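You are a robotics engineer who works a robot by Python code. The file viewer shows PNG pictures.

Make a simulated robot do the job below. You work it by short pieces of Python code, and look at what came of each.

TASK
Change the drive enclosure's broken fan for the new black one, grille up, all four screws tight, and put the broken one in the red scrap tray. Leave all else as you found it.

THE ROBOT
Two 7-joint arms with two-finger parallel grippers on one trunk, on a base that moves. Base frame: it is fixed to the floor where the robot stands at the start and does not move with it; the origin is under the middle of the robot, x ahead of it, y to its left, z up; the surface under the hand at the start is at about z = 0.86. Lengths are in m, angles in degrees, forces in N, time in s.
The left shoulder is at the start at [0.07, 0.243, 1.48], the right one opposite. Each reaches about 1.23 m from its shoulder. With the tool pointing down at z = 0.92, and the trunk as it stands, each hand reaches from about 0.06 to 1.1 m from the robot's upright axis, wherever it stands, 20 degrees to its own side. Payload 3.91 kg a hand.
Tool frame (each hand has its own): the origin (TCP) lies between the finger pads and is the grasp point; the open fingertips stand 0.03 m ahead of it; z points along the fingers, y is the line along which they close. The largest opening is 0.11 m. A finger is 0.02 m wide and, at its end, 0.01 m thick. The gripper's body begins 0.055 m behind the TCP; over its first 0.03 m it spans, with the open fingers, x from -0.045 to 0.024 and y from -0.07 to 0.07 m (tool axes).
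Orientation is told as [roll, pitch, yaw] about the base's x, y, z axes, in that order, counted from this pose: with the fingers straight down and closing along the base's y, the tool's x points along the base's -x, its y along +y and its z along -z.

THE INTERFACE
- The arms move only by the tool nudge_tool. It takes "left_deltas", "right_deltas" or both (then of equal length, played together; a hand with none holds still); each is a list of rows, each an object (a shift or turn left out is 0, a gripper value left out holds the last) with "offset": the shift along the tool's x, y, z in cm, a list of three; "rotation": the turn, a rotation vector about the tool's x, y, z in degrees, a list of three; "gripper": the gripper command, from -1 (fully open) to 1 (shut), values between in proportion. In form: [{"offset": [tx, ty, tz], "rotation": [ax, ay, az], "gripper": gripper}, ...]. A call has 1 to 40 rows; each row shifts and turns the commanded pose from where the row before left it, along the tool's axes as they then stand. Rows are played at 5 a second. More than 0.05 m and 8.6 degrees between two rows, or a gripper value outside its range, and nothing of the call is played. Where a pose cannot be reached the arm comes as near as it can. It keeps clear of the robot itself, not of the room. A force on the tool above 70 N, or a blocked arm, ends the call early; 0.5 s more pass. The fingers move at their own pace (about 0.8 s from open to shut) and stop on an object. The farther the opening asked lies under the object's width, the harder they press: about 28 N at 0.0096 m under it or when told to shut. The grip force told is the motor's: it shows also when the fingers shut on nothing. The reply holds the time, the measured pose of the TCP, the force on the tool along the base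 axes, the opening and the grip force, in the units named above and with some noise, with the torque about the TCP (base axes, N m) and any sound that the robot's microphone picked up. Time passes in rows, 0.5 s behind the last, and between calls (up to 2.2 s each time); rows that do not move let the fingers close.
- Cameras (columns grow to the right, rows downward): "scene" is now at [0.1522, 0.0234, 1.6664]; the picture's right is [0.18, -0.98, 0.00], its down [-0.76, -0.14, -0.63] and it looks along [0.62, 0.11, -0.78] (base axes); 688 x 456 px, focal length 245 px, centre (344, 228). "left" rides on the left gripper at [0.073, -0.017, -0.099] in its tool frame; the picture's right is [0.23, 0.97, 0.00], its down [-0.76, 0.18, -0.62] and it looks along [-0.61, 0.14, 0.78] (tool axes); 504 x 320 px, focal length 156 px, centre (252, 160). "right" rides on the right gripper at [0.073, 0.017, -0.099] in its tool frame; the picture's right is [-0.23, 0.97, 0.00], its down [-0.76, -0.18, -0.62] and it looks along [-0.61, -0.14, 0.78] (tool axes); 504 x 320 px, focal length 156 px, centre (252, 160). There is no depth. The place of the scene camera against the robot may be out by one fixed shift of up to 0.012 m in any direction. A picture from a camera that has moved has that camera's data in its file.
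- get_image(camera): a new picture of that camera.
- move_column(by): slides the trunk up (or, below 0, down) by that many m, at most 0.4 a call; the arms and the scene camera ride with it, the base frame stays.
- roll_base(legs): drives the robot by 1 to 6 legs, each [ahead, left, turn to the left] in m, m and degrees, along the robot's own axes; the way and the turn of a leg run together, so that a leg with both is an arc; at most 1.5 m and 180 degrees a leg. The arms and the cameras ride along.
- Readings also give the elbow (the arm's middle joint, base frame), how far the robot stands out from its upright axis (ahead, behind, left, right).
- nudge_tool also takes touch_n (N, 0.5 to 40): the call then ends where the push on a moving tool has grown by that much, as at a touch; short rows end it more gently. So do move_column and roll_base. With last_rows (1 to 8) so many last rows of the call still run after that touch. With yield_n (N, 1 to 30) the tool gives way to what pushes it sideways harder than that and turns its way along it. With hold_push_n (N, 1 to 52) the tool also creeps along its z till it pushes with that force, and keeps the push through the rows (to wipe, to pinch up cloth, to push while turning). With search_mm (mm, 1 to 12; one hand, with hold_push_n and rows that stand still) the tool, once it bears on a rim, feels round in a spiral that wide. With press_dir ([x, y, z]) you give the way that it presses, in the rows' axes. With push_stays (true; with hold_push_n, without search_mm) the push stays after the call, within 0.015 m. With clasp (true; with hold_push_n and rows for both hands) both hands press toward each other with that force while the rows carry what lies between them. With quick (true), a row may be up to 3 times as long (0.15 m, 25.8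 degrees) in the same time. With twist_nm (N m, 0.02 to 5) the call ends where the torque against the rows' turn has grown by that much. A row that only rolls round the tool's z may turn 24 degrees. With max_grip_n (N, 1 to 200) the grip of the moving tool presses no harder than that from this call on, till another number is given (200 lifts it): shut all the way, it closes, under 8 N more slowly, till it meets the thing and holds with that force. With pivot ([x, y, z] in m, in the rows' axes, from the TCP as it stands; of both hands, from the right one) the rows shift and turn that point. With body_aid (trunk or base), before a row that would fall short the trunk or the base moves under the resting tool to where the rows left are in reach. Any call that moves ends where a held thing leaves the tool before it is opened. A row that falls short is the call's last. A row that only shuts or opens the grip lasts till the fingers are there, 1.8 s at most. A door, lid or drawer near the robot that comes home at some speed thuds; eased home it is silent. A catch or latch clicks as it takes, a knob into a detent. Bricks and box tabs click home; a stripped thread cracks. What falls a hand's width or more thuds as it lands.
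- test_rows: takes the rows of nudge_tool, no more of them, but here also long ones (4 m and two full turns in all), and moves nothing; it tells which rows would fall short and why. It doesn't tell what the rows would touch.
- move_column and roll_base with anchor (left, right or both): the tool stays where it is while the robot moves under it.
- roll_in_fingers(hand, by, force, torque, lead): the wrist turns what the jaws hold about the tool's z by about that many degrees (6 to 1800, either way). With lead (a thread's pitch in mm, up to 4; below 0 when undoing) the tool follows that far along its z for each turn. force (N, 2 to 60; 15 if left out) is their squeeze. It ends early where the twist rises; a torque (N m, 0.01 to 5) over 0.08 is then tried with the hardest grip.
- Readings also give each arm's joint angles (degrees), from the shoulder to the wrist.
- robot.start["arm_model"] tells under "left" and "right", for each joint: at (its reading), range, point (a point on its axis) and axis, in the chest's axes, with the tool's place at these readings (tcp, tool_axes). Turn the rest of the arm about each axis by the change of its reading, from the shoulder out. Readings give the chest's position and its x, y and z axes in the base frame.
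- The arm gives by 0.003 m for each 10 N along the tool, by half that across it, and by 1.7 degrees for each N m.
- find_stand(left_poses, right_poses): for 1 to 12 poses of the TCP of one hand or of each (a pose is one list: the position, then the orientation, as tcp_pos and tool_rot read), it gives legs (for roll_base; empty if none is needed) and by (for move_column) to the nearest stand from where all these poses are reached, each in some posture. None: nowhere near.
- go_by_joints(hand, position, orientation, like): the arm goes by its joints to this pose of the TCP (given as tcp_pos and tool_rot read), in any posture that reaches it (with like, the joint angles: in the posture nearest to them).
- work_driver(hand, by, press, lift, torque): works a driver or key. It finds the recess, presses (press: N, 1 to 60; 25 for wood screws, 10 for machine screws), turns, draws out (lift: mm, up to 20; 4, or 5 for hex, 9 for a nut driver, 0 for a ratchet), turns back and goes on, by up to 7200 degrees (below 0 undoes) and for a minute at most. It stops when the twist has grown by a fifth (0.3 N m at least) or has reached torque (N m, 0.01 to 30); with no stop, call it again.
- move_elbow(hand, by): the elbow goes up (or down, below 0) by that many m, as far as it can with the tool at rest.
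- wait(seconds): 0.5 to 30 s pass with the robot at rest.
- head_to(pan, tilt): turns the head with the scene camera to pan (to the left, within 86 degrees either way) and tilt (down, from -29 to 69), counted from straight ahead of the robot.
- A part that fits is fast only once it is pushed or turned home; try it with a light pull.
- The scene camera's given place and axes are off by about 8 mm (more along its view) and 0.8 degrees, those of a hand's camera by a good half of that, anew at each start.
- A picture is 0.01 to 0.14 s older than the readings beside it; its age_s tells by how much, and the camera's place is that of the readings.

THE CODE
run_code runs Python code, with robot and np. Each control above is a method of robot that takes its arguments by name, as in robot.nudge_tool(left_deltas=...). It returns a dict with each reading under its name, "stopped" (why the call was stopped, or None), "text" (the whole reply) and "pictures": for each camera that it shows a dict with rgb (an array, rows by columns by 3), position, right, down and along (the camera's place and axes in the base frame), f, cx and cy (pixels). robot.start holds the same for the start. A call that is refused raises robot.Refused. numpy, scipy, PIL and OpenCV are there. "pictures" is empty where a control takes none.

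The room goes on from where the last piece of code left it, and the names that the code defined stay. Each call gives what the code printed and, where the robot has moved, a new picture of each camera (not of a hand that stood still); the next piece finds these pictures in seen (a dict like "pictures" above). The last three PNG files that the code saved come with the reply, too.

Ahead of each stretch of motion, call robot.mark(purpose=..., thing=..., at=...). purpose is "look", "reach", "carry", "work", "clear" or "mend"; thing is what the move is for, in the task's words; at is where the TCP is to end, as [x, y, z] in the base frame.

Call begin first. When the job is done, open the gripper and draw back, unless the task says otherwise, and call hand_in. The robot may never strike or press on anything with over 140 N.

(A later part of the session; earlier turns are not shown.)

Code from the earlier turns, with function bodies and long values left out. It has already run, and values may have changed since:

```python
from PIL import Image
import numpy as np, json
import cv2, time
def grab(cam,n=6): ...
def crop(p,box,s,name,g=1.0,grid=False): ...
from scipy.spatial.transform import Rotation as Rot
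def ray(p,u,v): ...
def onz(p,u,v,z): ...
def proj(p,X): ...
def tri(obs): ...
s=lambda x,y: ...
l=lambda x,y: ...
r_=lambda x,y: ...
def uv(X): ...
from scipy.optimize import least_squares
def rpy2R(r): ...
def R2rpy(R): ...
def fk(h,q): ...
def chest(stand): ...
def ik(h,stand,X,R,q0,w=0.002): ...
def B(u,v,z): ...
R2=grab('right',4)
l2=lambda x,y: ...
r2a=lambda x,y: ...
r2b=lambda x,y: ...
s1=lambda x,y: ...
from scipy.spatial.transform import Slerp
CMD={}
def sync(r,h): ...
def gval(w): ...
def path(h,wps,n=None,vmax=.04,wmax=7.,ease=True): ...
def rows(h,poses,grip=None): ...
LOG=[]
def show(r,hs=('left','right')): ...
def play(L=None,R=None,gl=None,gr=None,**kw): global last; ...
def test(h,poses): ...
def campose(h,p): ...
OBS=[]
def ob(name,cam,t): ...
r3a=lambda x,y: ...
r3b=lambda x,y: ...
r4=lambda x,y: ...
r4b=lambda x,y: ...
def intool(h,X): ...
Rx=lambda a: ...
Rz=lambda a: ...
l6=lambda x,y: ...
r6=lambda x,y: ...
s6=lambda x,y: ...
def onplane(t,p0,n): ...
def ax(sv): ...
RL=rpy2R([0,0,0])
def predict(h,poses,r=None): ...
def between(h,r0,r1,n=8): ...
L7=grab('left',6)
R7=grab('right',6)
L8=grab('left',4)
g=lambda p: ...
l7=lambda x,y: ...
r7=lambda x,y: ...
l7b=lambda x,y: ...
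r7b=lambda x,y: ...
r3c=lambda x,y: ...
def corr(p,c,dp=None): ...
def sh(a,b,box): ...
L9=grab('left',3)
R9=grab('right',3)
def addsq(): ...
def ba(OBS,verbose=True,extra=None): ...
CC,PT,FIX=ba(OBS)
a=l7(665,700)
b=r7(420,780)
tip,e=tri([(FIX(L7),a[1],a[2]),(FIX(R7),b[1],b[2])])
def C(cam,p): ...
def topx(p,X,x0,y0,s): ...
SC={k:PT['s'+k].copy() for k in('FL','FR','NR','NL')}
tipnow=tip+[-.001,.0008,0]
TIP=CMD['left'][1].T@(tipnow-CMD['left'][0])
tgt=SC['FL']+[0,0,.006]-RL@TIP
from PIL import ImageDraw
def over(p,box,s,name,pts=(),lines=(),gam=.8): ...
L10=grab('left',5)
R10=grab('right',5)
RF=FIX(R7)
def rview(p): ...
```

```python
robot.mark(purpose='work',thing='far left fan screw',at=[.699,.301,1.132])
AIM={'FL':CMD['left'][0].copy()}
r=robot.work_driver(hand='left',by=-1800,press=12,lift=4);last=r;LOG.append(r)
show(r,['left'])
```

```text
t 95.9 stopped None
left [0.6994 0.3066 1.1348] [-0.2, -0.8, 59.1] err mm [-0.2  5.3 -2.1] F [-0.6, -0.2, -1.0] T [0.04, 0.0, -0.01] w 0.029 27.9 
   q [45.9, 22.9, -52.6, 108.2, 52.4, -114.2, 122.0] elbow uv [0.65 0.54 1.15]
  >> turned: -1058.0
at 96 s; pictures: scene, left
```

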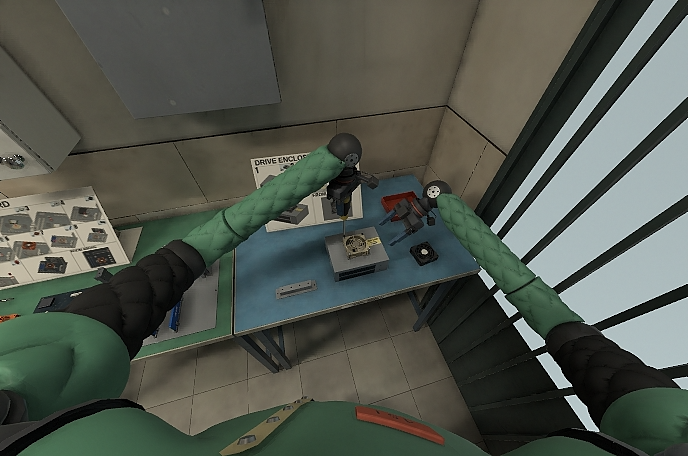

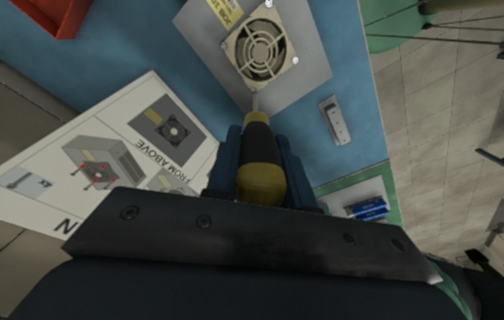

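```python
print(last['text'])
R11=grab('right',5);L11=grab('left',4)
print(sh(R7,R11,(150,0,340,110)))
over(rview(R11),(222,130,266,185),20,'b.png',pts=[SC['FL'],SC['FL']+[0,0,.006]],lines=[(SC['FL']+[0,0,.02],SC['FL']+[0,0,.05])])
over(C('left',L11),(210,0,310,125),8,'a.png',pts=list(SC.values())+[SC['FL']+[0,0,.006]])
```

```text
t: 95.9
left_tcp_pos: [0.6994, 0.3066, 1.1348]
left_tool_rot: [-0.2, -0.8, 59.1]
left_ft_force: [-0.6, -0.2, -1.0]
left_torque: [0.04, 0.0, -0.01]
left_grip_width: 0.029
left_grip_force: 27.9
left_joint angles: [45.9, 22.9, -52.6, 108.2, 52.4, -114.2, 122.0]
left_elbow: [0.4508, 0.7081, 1.1451]
right_tcp_pos: [0.7118, 0.1404, 1.0101]
right_tool_rot: [0.4, -45.2, 107.3]
right_ft_force: [-0.3, 0.3, -0.3]
right_torque: [0.03, 0.02, 0.0]
right_grip_width: 0.085
right_grip_force: 0.0
right_joint angles: [27.8, 33.1, -35.2, 96.3, 85.3, -86.4, -71.5]
right_elbow: [0.3178, -0.2406, 1.0909]
trunk travel left (down, up): [-0.929, 0.011]
robot x, y, heading: [-0.0004, 0.2802, 0.2]
stands out: [0.815, 0.27, 0.516, 0.621]
chest position: [0.0129, 0.2795, 1.4853]
chest axes: [[1.0, 0.002, -0.0092], [-0.002, 1.0, 0.0014], [0.0092, -0.0013, 1.0]]
head pan, tilt: [2.9, 49.9]
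turned: -1058.0
[0.283 0.129]
at 96 s; pictures: b.png, a.png
```

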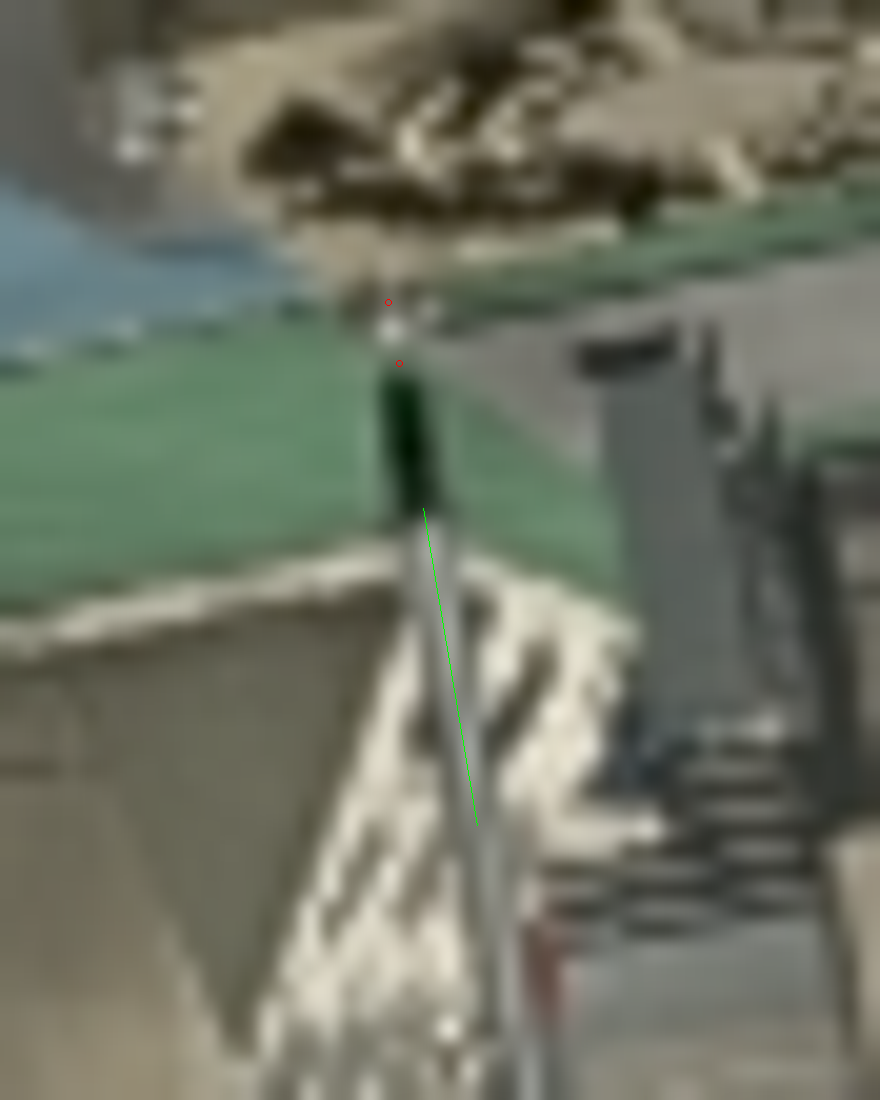

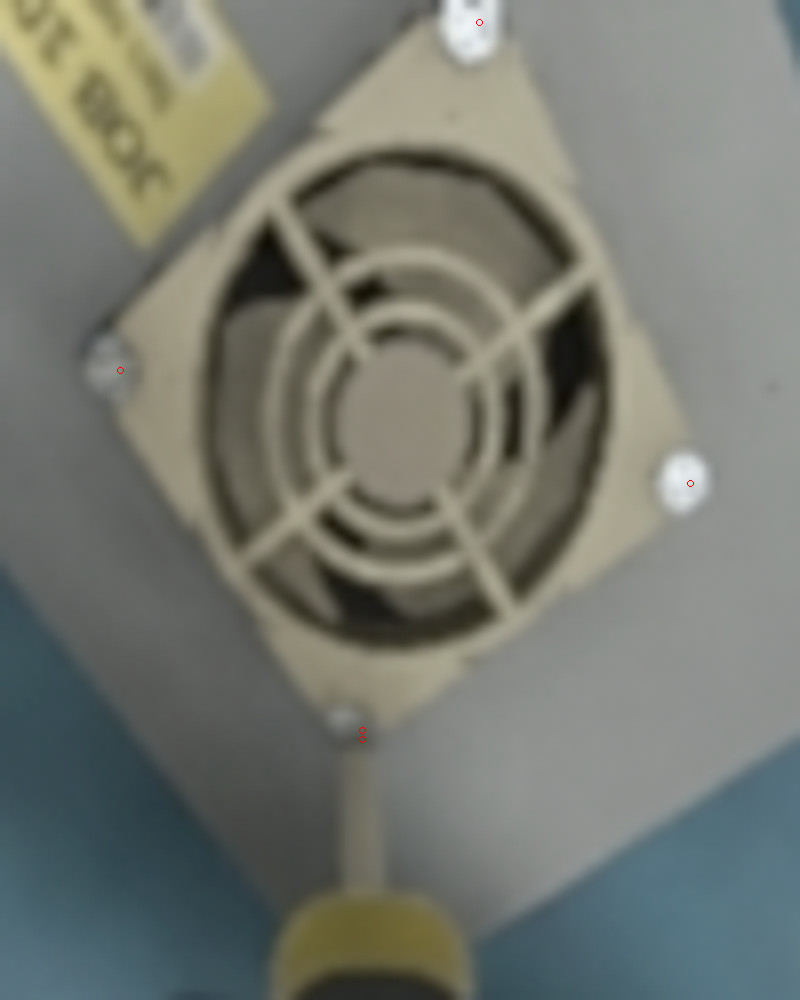

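```python
l10=lambda x,y:(L10,190+x/10,25+y/10); l11=lambda x,y:(L11,210+x/8,y/8)
for n,xy in dict(sNR=(100,185),sNL=(625,128),sFR=(228,724),sFL=(666,681),hub=(408,452)).items(): ob(n,'left',l10(*xy))
for n,xy in dict(sNR=(470,22),sNL=(683,483),sFR=(109,367),hub=(403,425),lab3=(146,250),lab4=(273,103)).items(): ob(n,'left',l11(*xy))
CC,PT,FIX=ba(OBS)
SC={k:PT['s'+k].copy() for k in('FL','FR','NR','NL')};RF=FIX(R7)
sync(last,'left')
t11,e=tri([(FIX(L11),255.0,94.3),(RF,222+395/20-.28,130+358/20-.13)]);print(t11,e,t11-SC['FL'],intool('left',t11))
q=FIX(L11);print('cam',intool('left',q['position']),np.c_[q['right'],q['down'],q['along']].T@(t11-q['position']))
t10,e=tri([(FIX(L10),256.5,95),(RF,222+405/20-.1,130+378/20-.08)]);print(t10,e,t10-SC['FL'],rpy2R([0.1,-.1,-.2]).T@(t10-[.6988,.301,1.1373]))
q=FIX(L10);print('cam',rpy2R([0.1,-.1,-.2]).T@(q['position']-[.6988,.301,1.1373]),np.c_[q['right'],q['down'],q['along']].T@(t10-q['position']))
```

```text
left [-2.6 -2.2  8.2] [-0.3  -0.15 -0.27] sd [1.  1.3 1.3] [0.17 0.12 0.11]
right [0.7 1.7 0.6] [-0.13 -0.37  0.4 ] sd [0.7 1.4 1. ] [0.15 0.13 0.11]
rms 0.2033967610337029 [('lab2', 5, array([-0.8, -0.4]))]
boxFL [0.7224 0.3807 0.936 ] [0.8 0.8 1.4]
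boxFR [0.7859 0.1901 0.9357] [0.8 0.7 1.4]
boxNR [0.6332 0.1406 0.9356] [0.8 0.7 1.4]
card [0.7893 0.6382 0.8636] [2.3 1.8 4.6]
hub [0.678  0.2605 0.9589] [0.8 0.7 2.3]
lab1 [0.7051 0.1661 0.9359] [0.7 0.7 1.4]
lab2 [0.7335 0.1772 0.9359] [0.7 0.7 1.4]
lab3 [0.7151 0.224  0.9359] [0.7 0.7 1.4]
lab4 [0.6872 0.213  0.9361] [0.8 0.7 1.4]
nFL [0.7251 0.0385 0.8862] [0.8 0.8 1.6]
nFR [ 0.756  -0.0261  0.8862] [0.9 0.8 1.6]
nNL [0.6606 0.0076 0.8862] [0.8 0.8 1.6]
nNR [ 0.6915 -0.0569  0.8862] [0.9 0.8 1.6]
sFL [0.7006 0.3059 0.9631] [0.7 0.6 1.4]
sFR [0.723  0.2378 0.9631] [0.7 0.6 1.4]
sNL [0.6329 0.2835 0.9632] [0.7 0.7 1.4]
sNR [0.6551 0.2156 0.9631] [0.7 0.6 1.4]
stFR [0.5773 0.4031 0.8679] [1.2 2.4 5.5]
tip [0.7004 0.4574 0.866 ] [0.8 0.9 1.7]
pic shifts [[0.3, 0.4, 0.2], [-0.2, -0.1, 0.3], [0.2, 0.0, -0.3], [-0.1, 0.5, -0.6], [0.2, -0.0, -0.2], [-1.3, 0.1, 0.3], [0.1, 0.0, -0.5], [-0.1, 0.0, -0.0], [1.3, -0.4, 0.7], [0.3, -0.7, -0.2], [-0.7, 0.2, 0.2]]
[0.7009 0.3094 0.9674] [0.0001, 0.0001] [0.0003 0.0036 0.0043] [-0.0009  0.0007  0.1674]
cam [ 0.0701 -0.0197 -0.0903] [ 0.0047 -0.1043  0.2469]
[0.7007 0.3062 0.9704] [0.0003, 0.0003] [0.0001 0.0003 0.0073] [-0.0016  0.0049  0.1669]
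cam [ 0.0689 -0.018  -0.0906] [ 0.0071 -0.1036  0.247 ]
at 96 s; pictures: none, as the robot has not moved
```

```python
TIP=np.array([-.0015,.0014,.1672])
def hop(name,yaw,h=.007,dz=0.):
    R=rpy2R([0,0,yaw]);p0,R0_=CMD['left']
    tgt=SC[name]+[0,0,h+dz]-R@TIP
    sl=Slerp([0,1],Rot.from_matrix([R0_,R]))
    a=p0+(tgt-p0)*.08;a[2]=max(p0[2],tgt[2])+.010
    b=p0+(tgt-p0)*.92;b[2]=max(p0[2],tgt[2])+.010
    return path('left',[(a,sl(.12).as_matrix()),(b,sl(.88).as_matrix()),(tgt,R)],vmax=.02,wmax=7.5),tgt
pl,tgt=hop('FR',-45)
print(len(pl),predict('left',pl)[-1]);test('left',pl)
robot.mark(purpose='reach',thing='far right fan screw',at=[float(x) for x in tgt])
r=play(L=pl)
def check(name,dz=0):
    global LK,RK
    LK=grab('left',4);RK=grab('right',4)
    s_=sh(R7,RK,(150,0,340,100));print('right cam drift',s_)
    q=rview(RK);q['cx']=252+float(s_[0]);q['cy']=160+float(s_[1])
    X=SC[name];u,v=proj(q,X);box=(int(u)-18,int(v)-12,int(u)+22,int(v)+34)
    a=over(q,box,16,'b.png',pts=[X,X+[0,0,.007+dz]],lines=[(X+[0,0,.02+dz],X+[0,0,.045])])
    b=over(C('left',LK),(232,70,278,116),16,'a.png',pts=list(SC.values())+[X+[0,0,.007+dz]])
    im=Image.new('RGB',(a.width+b.width,a.height));im.paste(a,(0,0));im.paste(b,(a.width,0));im.save('b.png')
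    over(C('left',LK),(170,10,340,170),5,'a.png',pts=list(SC.values()))
```

```text
16 (array([  60.2398,   22.1509,  -69.68  ,  100.1847,   63.9472, -101.5221,   25.2132]), array([0.7088, 0.4971, 1.2435]))
every row is in reach
t 99.5 stopped None
left [0.7195 0.2385 1.1378] [0.0, 0.2, -45.0] err mm [-1.5  0.6  0.5] F [0.4, -0.8, -0.6] T [0.02, 0.03, -0.02] w 0.029 28.3 
   q [67.6, 23.9, -78.7, 101.8, 69.9, -95.7, 29.6] elbow uv [0.74 0.51 1.3 ]
  >> left joints allow a turn about the tool's z of: [200.0, -150.0]
at 99 s; pictures: scene, left
```

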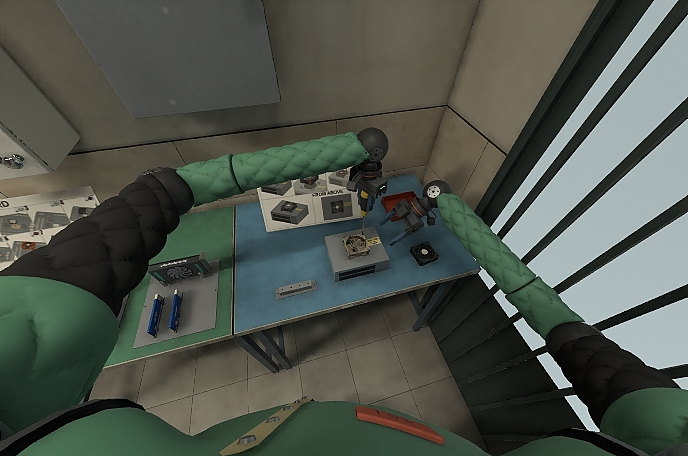

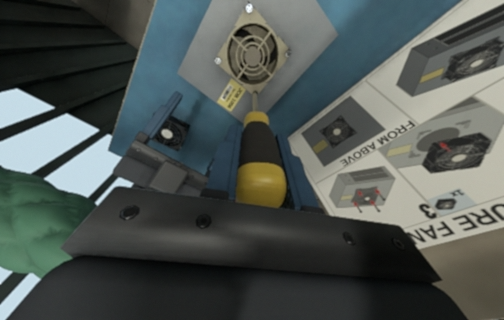

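```python
check('FR')
```

```text
right cam drift [-0.076 -0.142]
at 99 s; pictures: b.png, a.png
```

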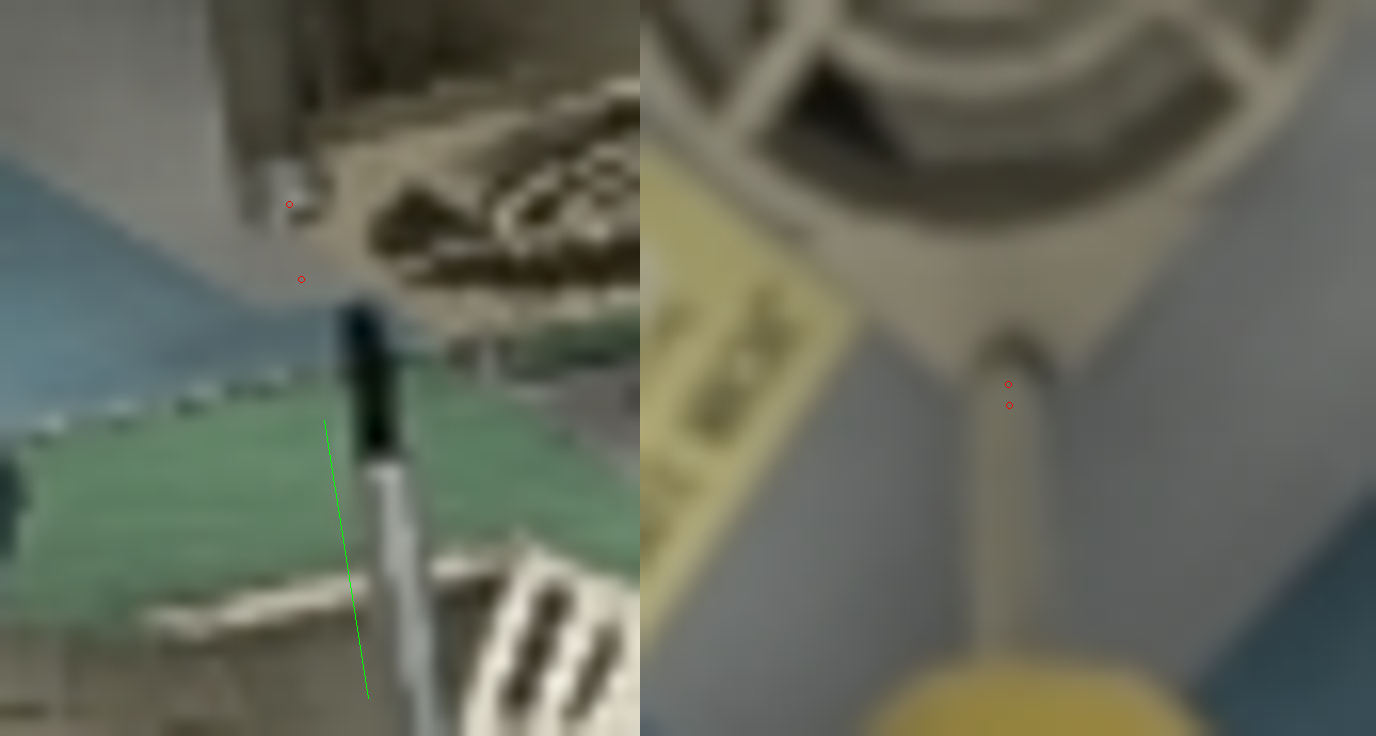

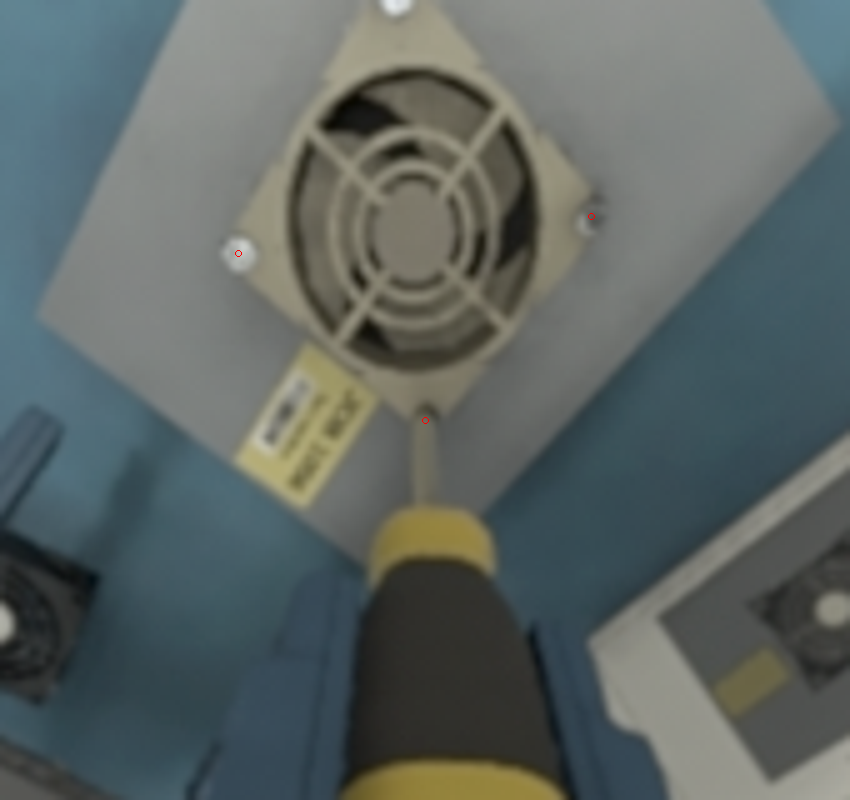

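```python
def tipfix(name,rxy,lx,ldx=0,dz=0):
    """rxy: tip in right crop; lx: shaft centre column at the tip in left half of the check picture; ldx: px(16x) by which real screws lie right of the overlay"""
    s_=sh(R7,RK,(150,0,340,100));q=rview(RK);q['cx']=252+float(s_[0]);q['cy']=160+float(s_[1])
    X=SC[name];u,v=proj(q,X);o,d=ray(q,int(u)-18+rxy[0]/16,int(v)-12+rxy[1]/16)
    ql=C('left',LK);ul=232+(lx-640-ldx)/16
    o2,d1=ray(ql,ul,93);_,d2=ray(ql,ul+.1,97);n=np.cross(d1,d2)
    T=o+d*((o2-o)@n)/(d@n);print('tip-screw mm',((T-X)*1000).round(1),'left px',proj(ql,T));return T
T=tipfix('FR',(357,303),1008,4)
sync(last,'left');print(intool('left',T))
```

```text
tip-screw mm [-4.7  2.2  9.3] left px [254.7452  92.3116]
[0.0013 0.0003 0.1654]
at 99 s; pictures: none, as the robot has not moved
```

```python
TIP=np.array([.0015,.0005,.166])
def shift(h,d,**kw):
    p,R=CMD[h];return play(**{'L' if h=='left' else 'R':[(p+np.array(d)*.7,R),(p+np.array(d),R)]},**kw)
r=shift('left',[.0047,-.0024,-.002])
check('FR')
```

```text
t 100.3 stopped None
left [0.7236 0.2337 1.1364] [0.0, 0.2, -45.0] err mm [-0.6 -2.4  0.6] F [0.3, 0.1, -0.5] T [-0.02, 0.03, -0.02] w 0.029 27.8 
   q [67.6, 23.5, -78.7, 101.0, 69.7, -95.5, 29.3] elbow uv [0.73 0.51 1.3 ]
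  >> left joints allow a turn about the tool's z of: [200.0, -150.0]
right cam drift [0.095 0.082]
at 100 s; pictures: scene, left, b.png, a.png
```

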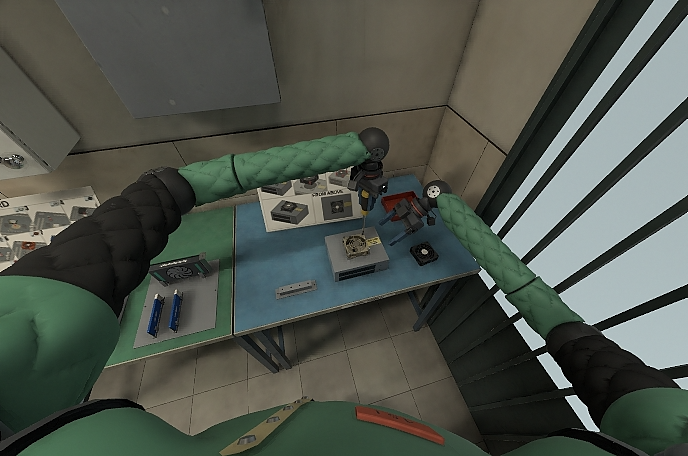

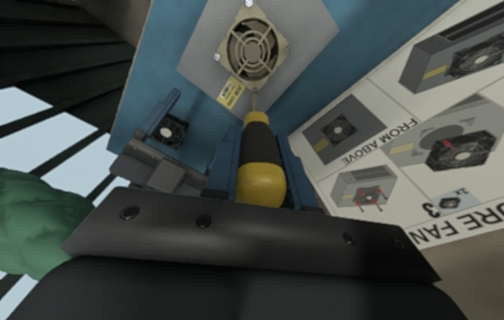

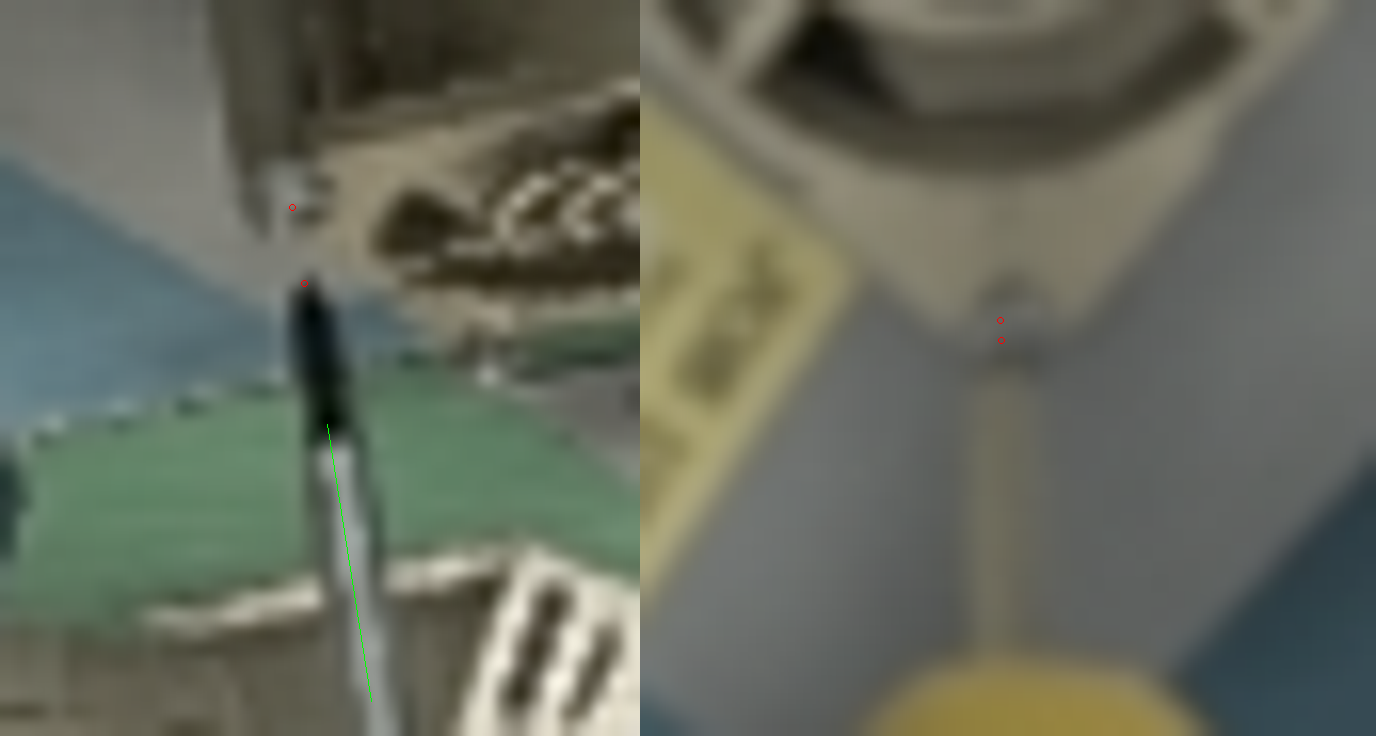

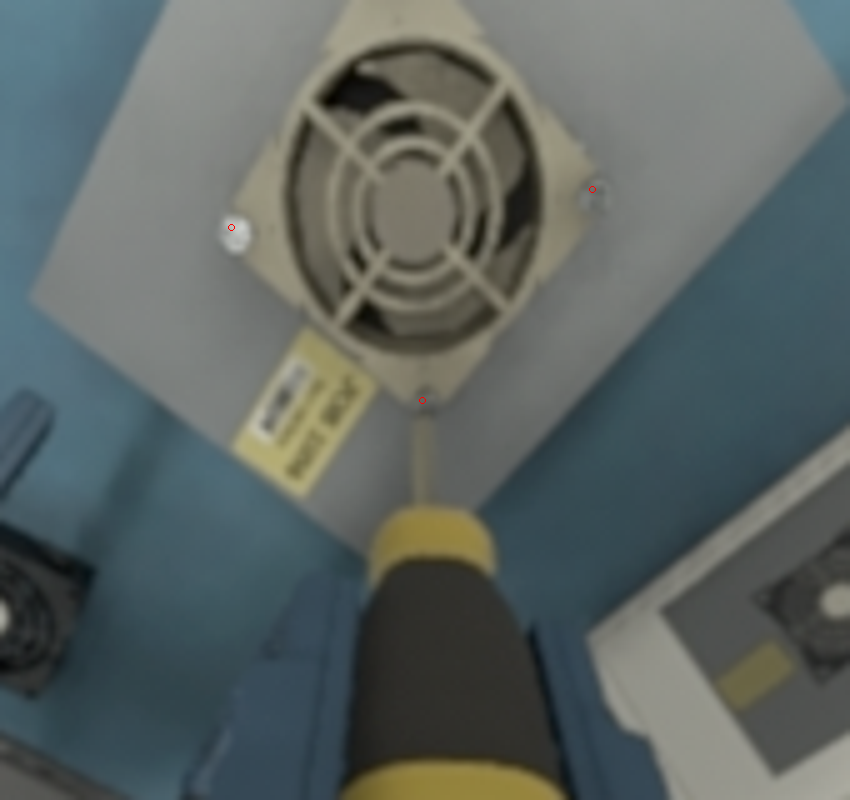

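```python
robot.mark(purpose='work',thing='far right fan screw',at=[.7236,.235,1.13])
r=robot.work_driver(hand='left',by=-1080,press=12,lift=4);last=r;LOG.append(r)
show(r,['left']);sync(r,'left')
check('FR')
```

```text
t 156.4 stopped None
left [0.7238 0.2387 1.1339] [0.9, -1.2, 78.7] err mm [-0.4  2.6 -1.9] F [-0.2, -0.2, 0.1] T [-0.03, 0.0, 0.01] w 0.029 28.2 
   q [48.9, 16.0, -54.9, 100.7, 51.3, -114.6, 142.4] elbow uv [0.66 0.47 1.15]
  >> turned: -704.0
right cam drift [0.297 0.156]
at 156 s; pictures: scene, left, b.png, a.png
```

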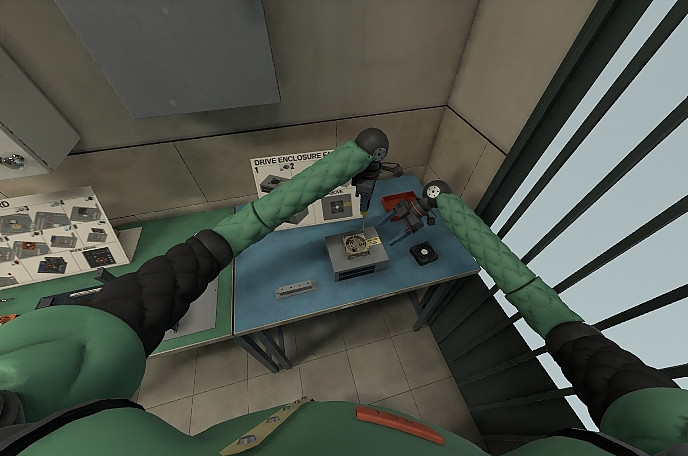

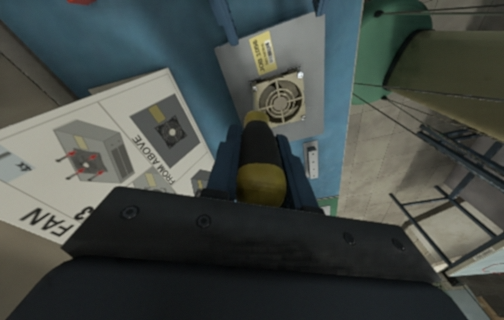

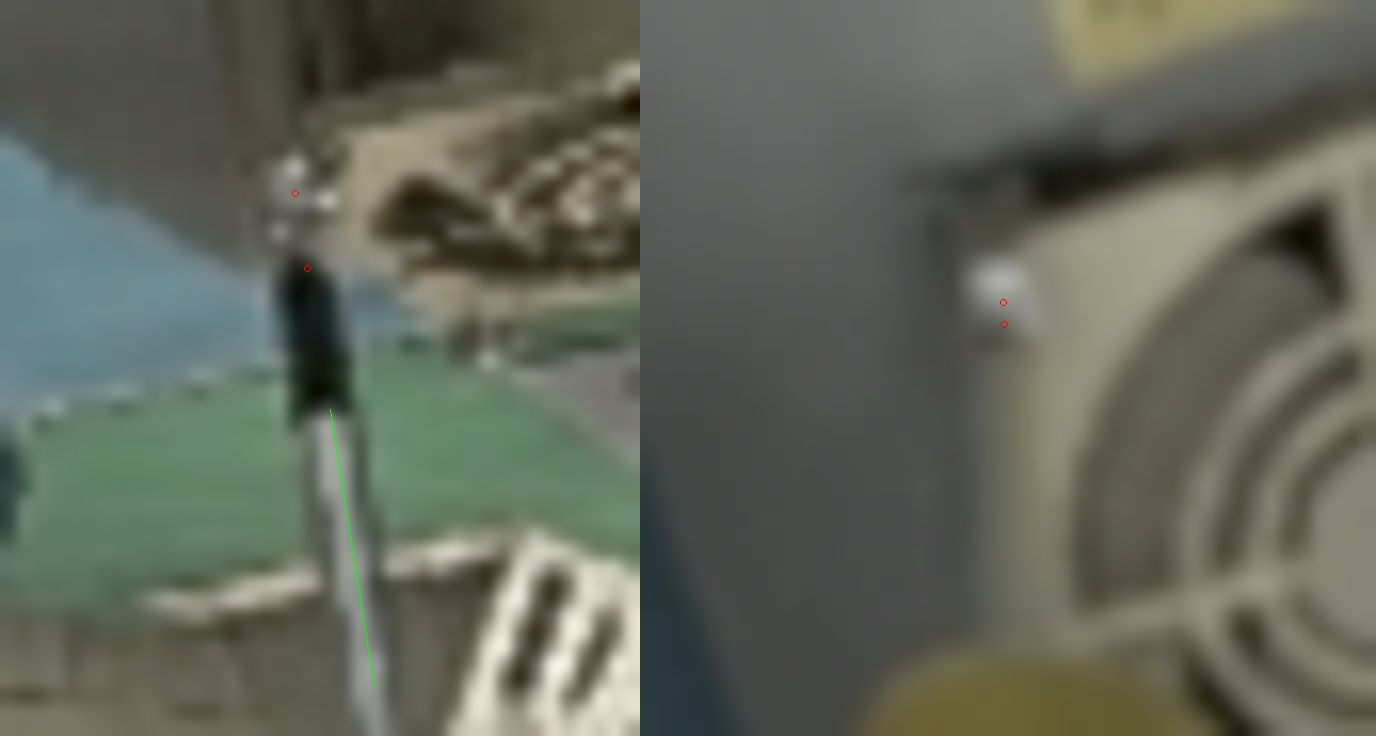

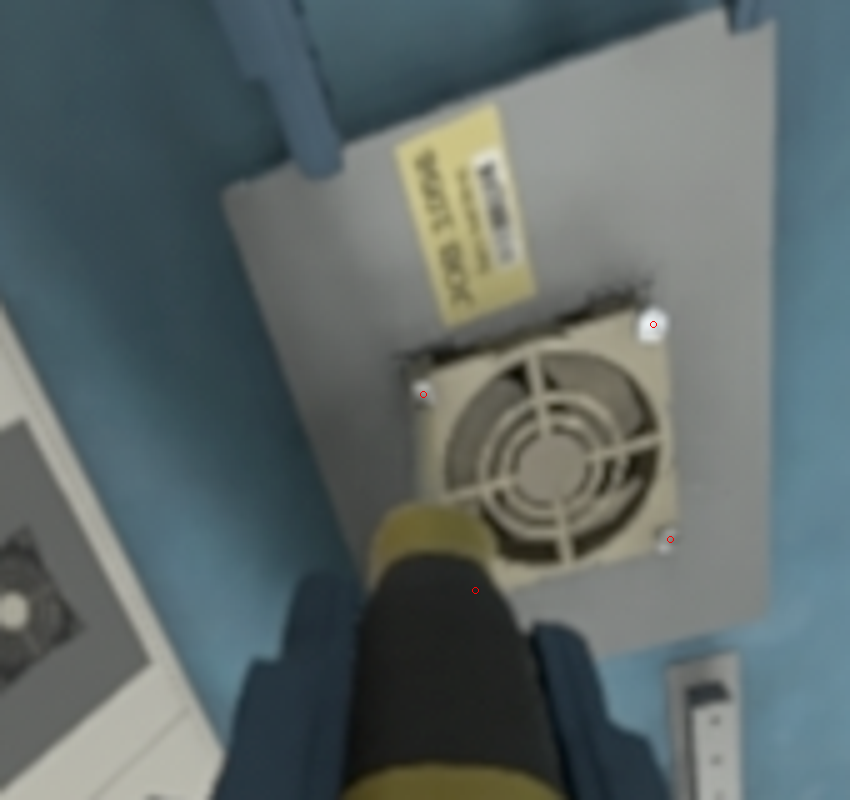

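```python
def collar(p):
    # sub-pixel shift of the yellow collar against reference picture
    def m(q):
        a=q['fl'];return np.clip((np.minimum(a[...,0],a[...,1]*1.15)-a[...,2])/(a.sum(-1)/3+10),0,2)[106:126,238:275].astype(np.float32)
    y=m(p);col=y[:,14:24].mean(1);th=(col[8:12].mean()+col[:2].mean())/2
    i=np.argmax(col>th);top=106+i-.5+(th-col[i-1])/(col[i]-col[i-1])
    rw=y[9:13].mean(0);w=np.clip(rw-rw.max()*.5,0,None);cx=238.5+(w*np.arange(len(w))).sum()/w.sum()
    return round(float(top),2),round(float(cx),2)
print(collar(L7),collar(L10),collar(L11),collar(LK))
T=tipfix('FR',(300,255),1003,0);print(intool('left',T))
# tip from left ray alone at known length
ql=C('left',LK);o,d=ray(ql,254.7,91.0);o=intool('left',o);d=CMD['left'][1].T@d;print(o+d*(.166-o[2])/d[2])
```

```text
(113.07, 258.06) (113.05, 258.09) (112.3, 256.46) (111.52, 256.63)
tip-screw mm [ 0.7 -7.   7.7] left px [254.5132  85.5172]
[ 0.0111 -0.004   0.1628]
[ 0.0027 -0.0016  0.166 ]
at 156 s; pictures: none, as the robot has not moved
```

```python
TIP=np.array([.0045,.0005,.1655])
pl,tgt=hop('NR',15)
print(len(pl),predict('left',pl)[-1])
robot.mark(purpose='reach',thing='near right fan screw',at=[float(x) for x in tgt])
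r=play(L=pl)
check('NR')
```

```text
11 (array([  54.1444,   20.2201,  -65.6281,  107.1292,   59.6467, -107.4161,   89.6122]), array([0.6825, 0.4873, 1.1939]))
t 159.0 stopped None
left [0.66   0.2176 1.1371] [0.2, -0.3, 14.8] err mm [0.4 1.3 1.5] F [0.3, 0.5, -0.5] T [-0.03, -0.01, -0.01] w 0.029 27.8 
   q [66.0, 23.2, -79.3, 108.3, 68.6, -97.4, 96.4] elbow uv [0.73 0.51 1.28]
  >> left joints allow a turn about the tool's z of: [270.0, -80.0]
right cam drift [-0.009 -0.18 ]
at 159 s; pictures: scene, left, b.png, a.png
```

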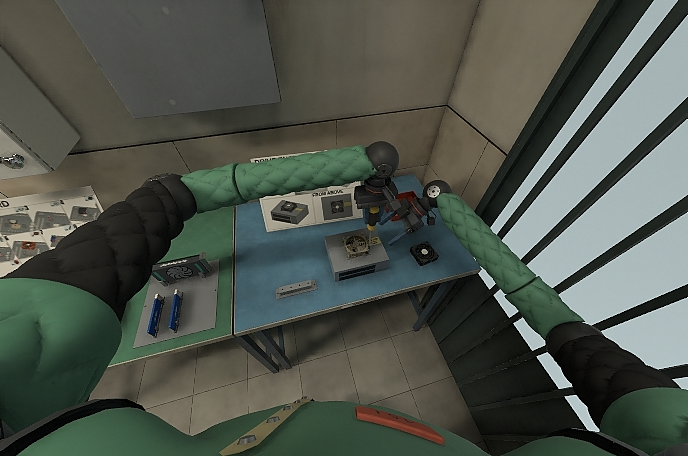

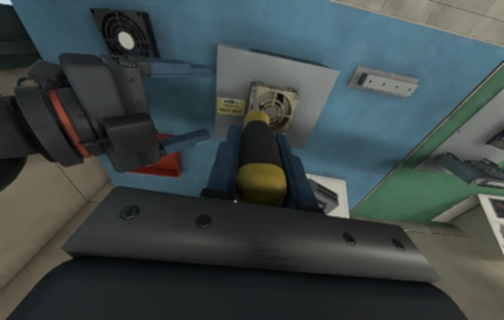

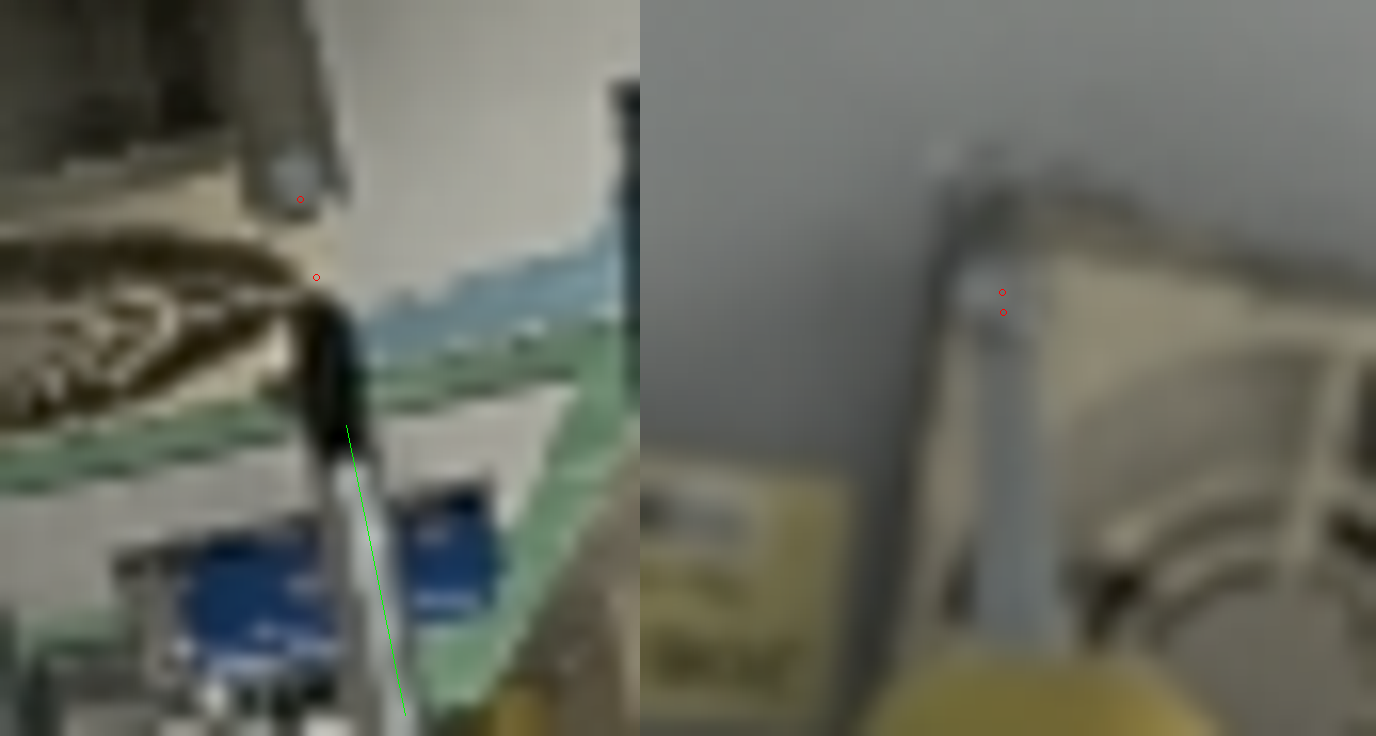

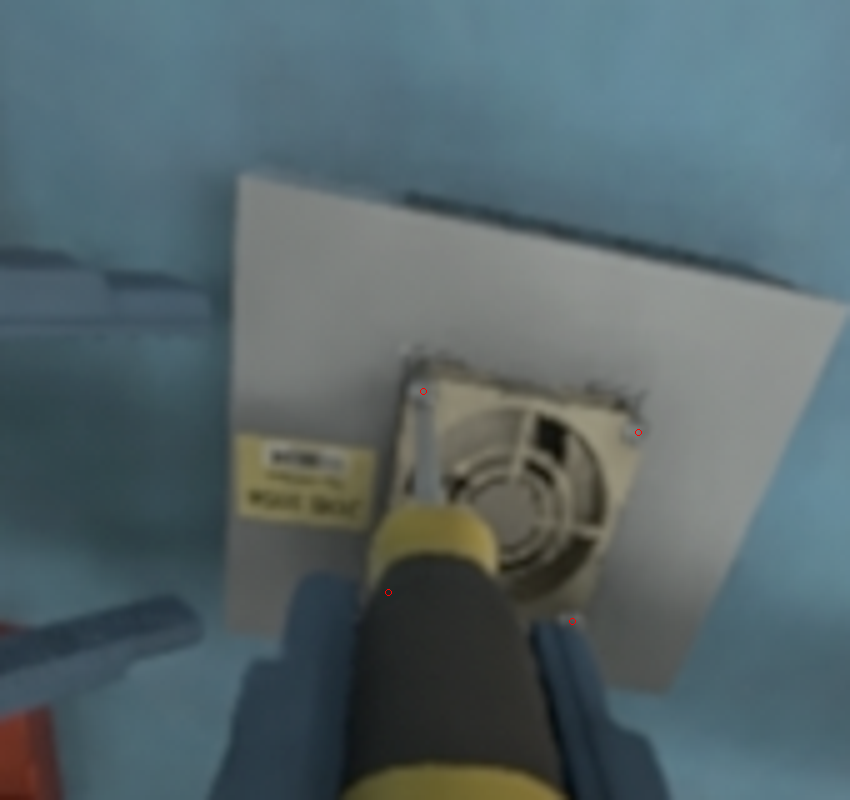

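```python
robot.mark(purpose='work',thing='near right fan screw',at=[.66,.217,1.13])
r=robot.work_driver(hand='left',by=-760,press=12,lift=4);last=r;LOG.append(r)
show(r,['left']);sync(r,'left')
check('NR');print(collar(LK))
```

```text
t 213.1 stopped None
left [0.6549 0.2168 1.1311] [0.2, -1.6, 44.3] err mm [-4.7  0.5 -4.5] F [-0.8, -0.8, -1.2] T [-0.05, 0.09, 0.02] w 0.029 28.5 
   q [47.6, 16.8, -59.2, 108.8, 51.5, -114.7, 115.9] elbow uv [0.65 0.47 1.14]
  >> turned: -759.0
right cam drift [ 0.354 -0.166]
(111.16, 257.07)
at 213 s; pictures: scene, left, b.png, a.png
```

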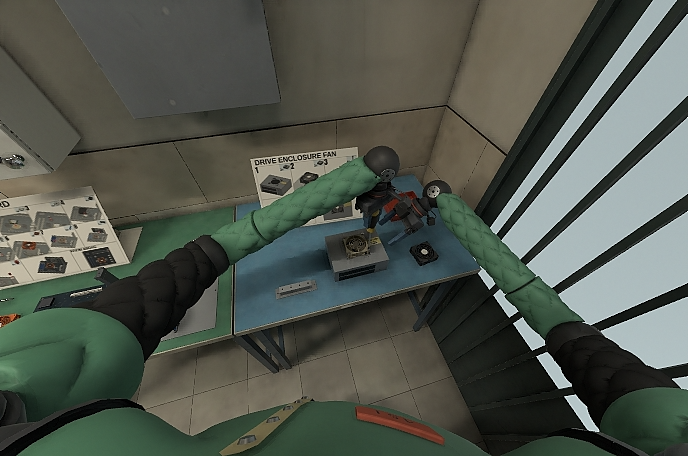

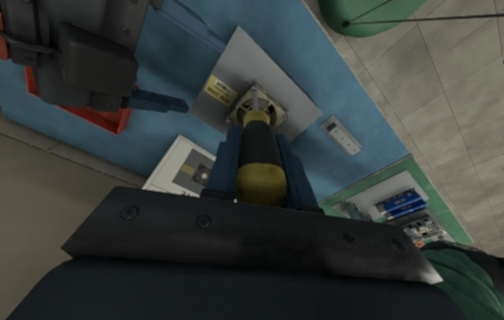

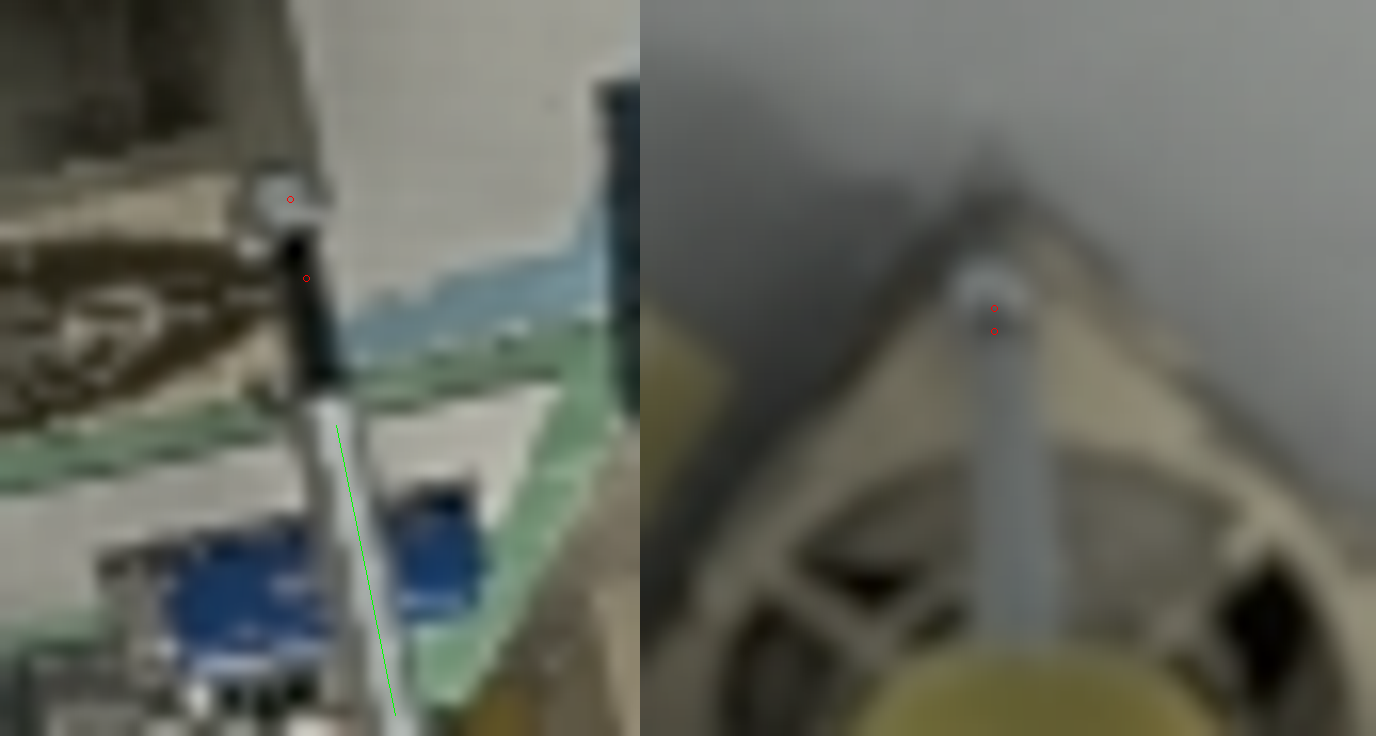

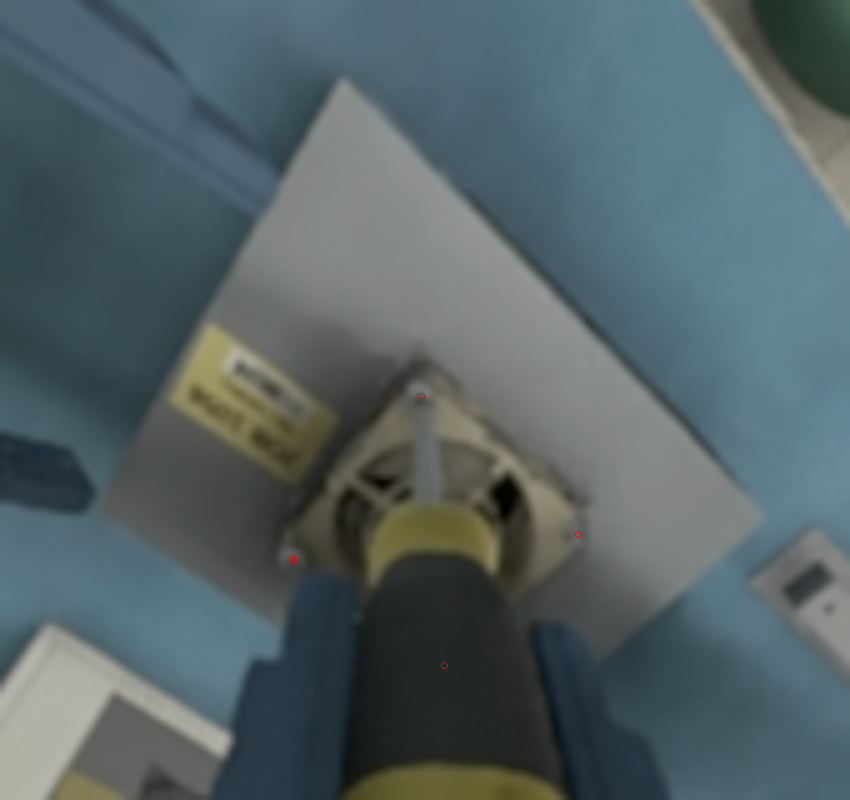

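```python
TIP=np.array([.0056,.0008,.1655])
def hop(name,yaw,h=.007,dz=0.):
    R=rpy2R([0,0,yaw]);p0,R0_=CMD['left']
    tgt=SC[name]+[0,0,h+dz]-R@TIP
    sl=Slerp([0,1],Rot.from_matrix([R0_,R]));top=max(p0[2],tgt[2])+.010
    a=p0.copy();a[2]+=.008
    m=(p0+tgt)/2;m[2]=top+.003
    b=p0+(tgt-p0)*.95;b[2]=top-.004
    return path('left',[(a,R0_),(m,sl(.5).as_matrix()),(b,sl(.95).as_matrix()),(tgt,R)],vmax=.014,wmax=7.5),tgt
pl,tgt=hop('NL',10)
print(len(pl),predict('left',pl)[-1])
robot.mark(purpose='reach',thing='near left fan screw',at=[float(x) for x in tgt])
r=play(L=pl)
check('NL')
```

```text
8 (array([  49.999 ,   26.4846,  -61.4245,  113.6974,   59.3432, -109.3009,   82.5607]), array([0.6658, 0.5526, 1.1784]))
t 215.0 stopped None
left [0.6389 0.2843 1.1357] [0.2, -0.1, 10.2] err mm [0.4 0.6 0. ] F [-1.5, 0.8, -1.4] T [0.0, 0.01, -0.01] w 0.029 27.8 
   q [63.3, 30.4, -77.1, 114.6, 67.9, -98.2, 90.1] elbow uv [0.72 0.58 1.27]
  >> left joints allow a turn about the tool's z of: [260.0, -90.0]
right cam drift [ 0.079 -0.044]
at 215 s; pictures: scene, left, b.png, a.png
```

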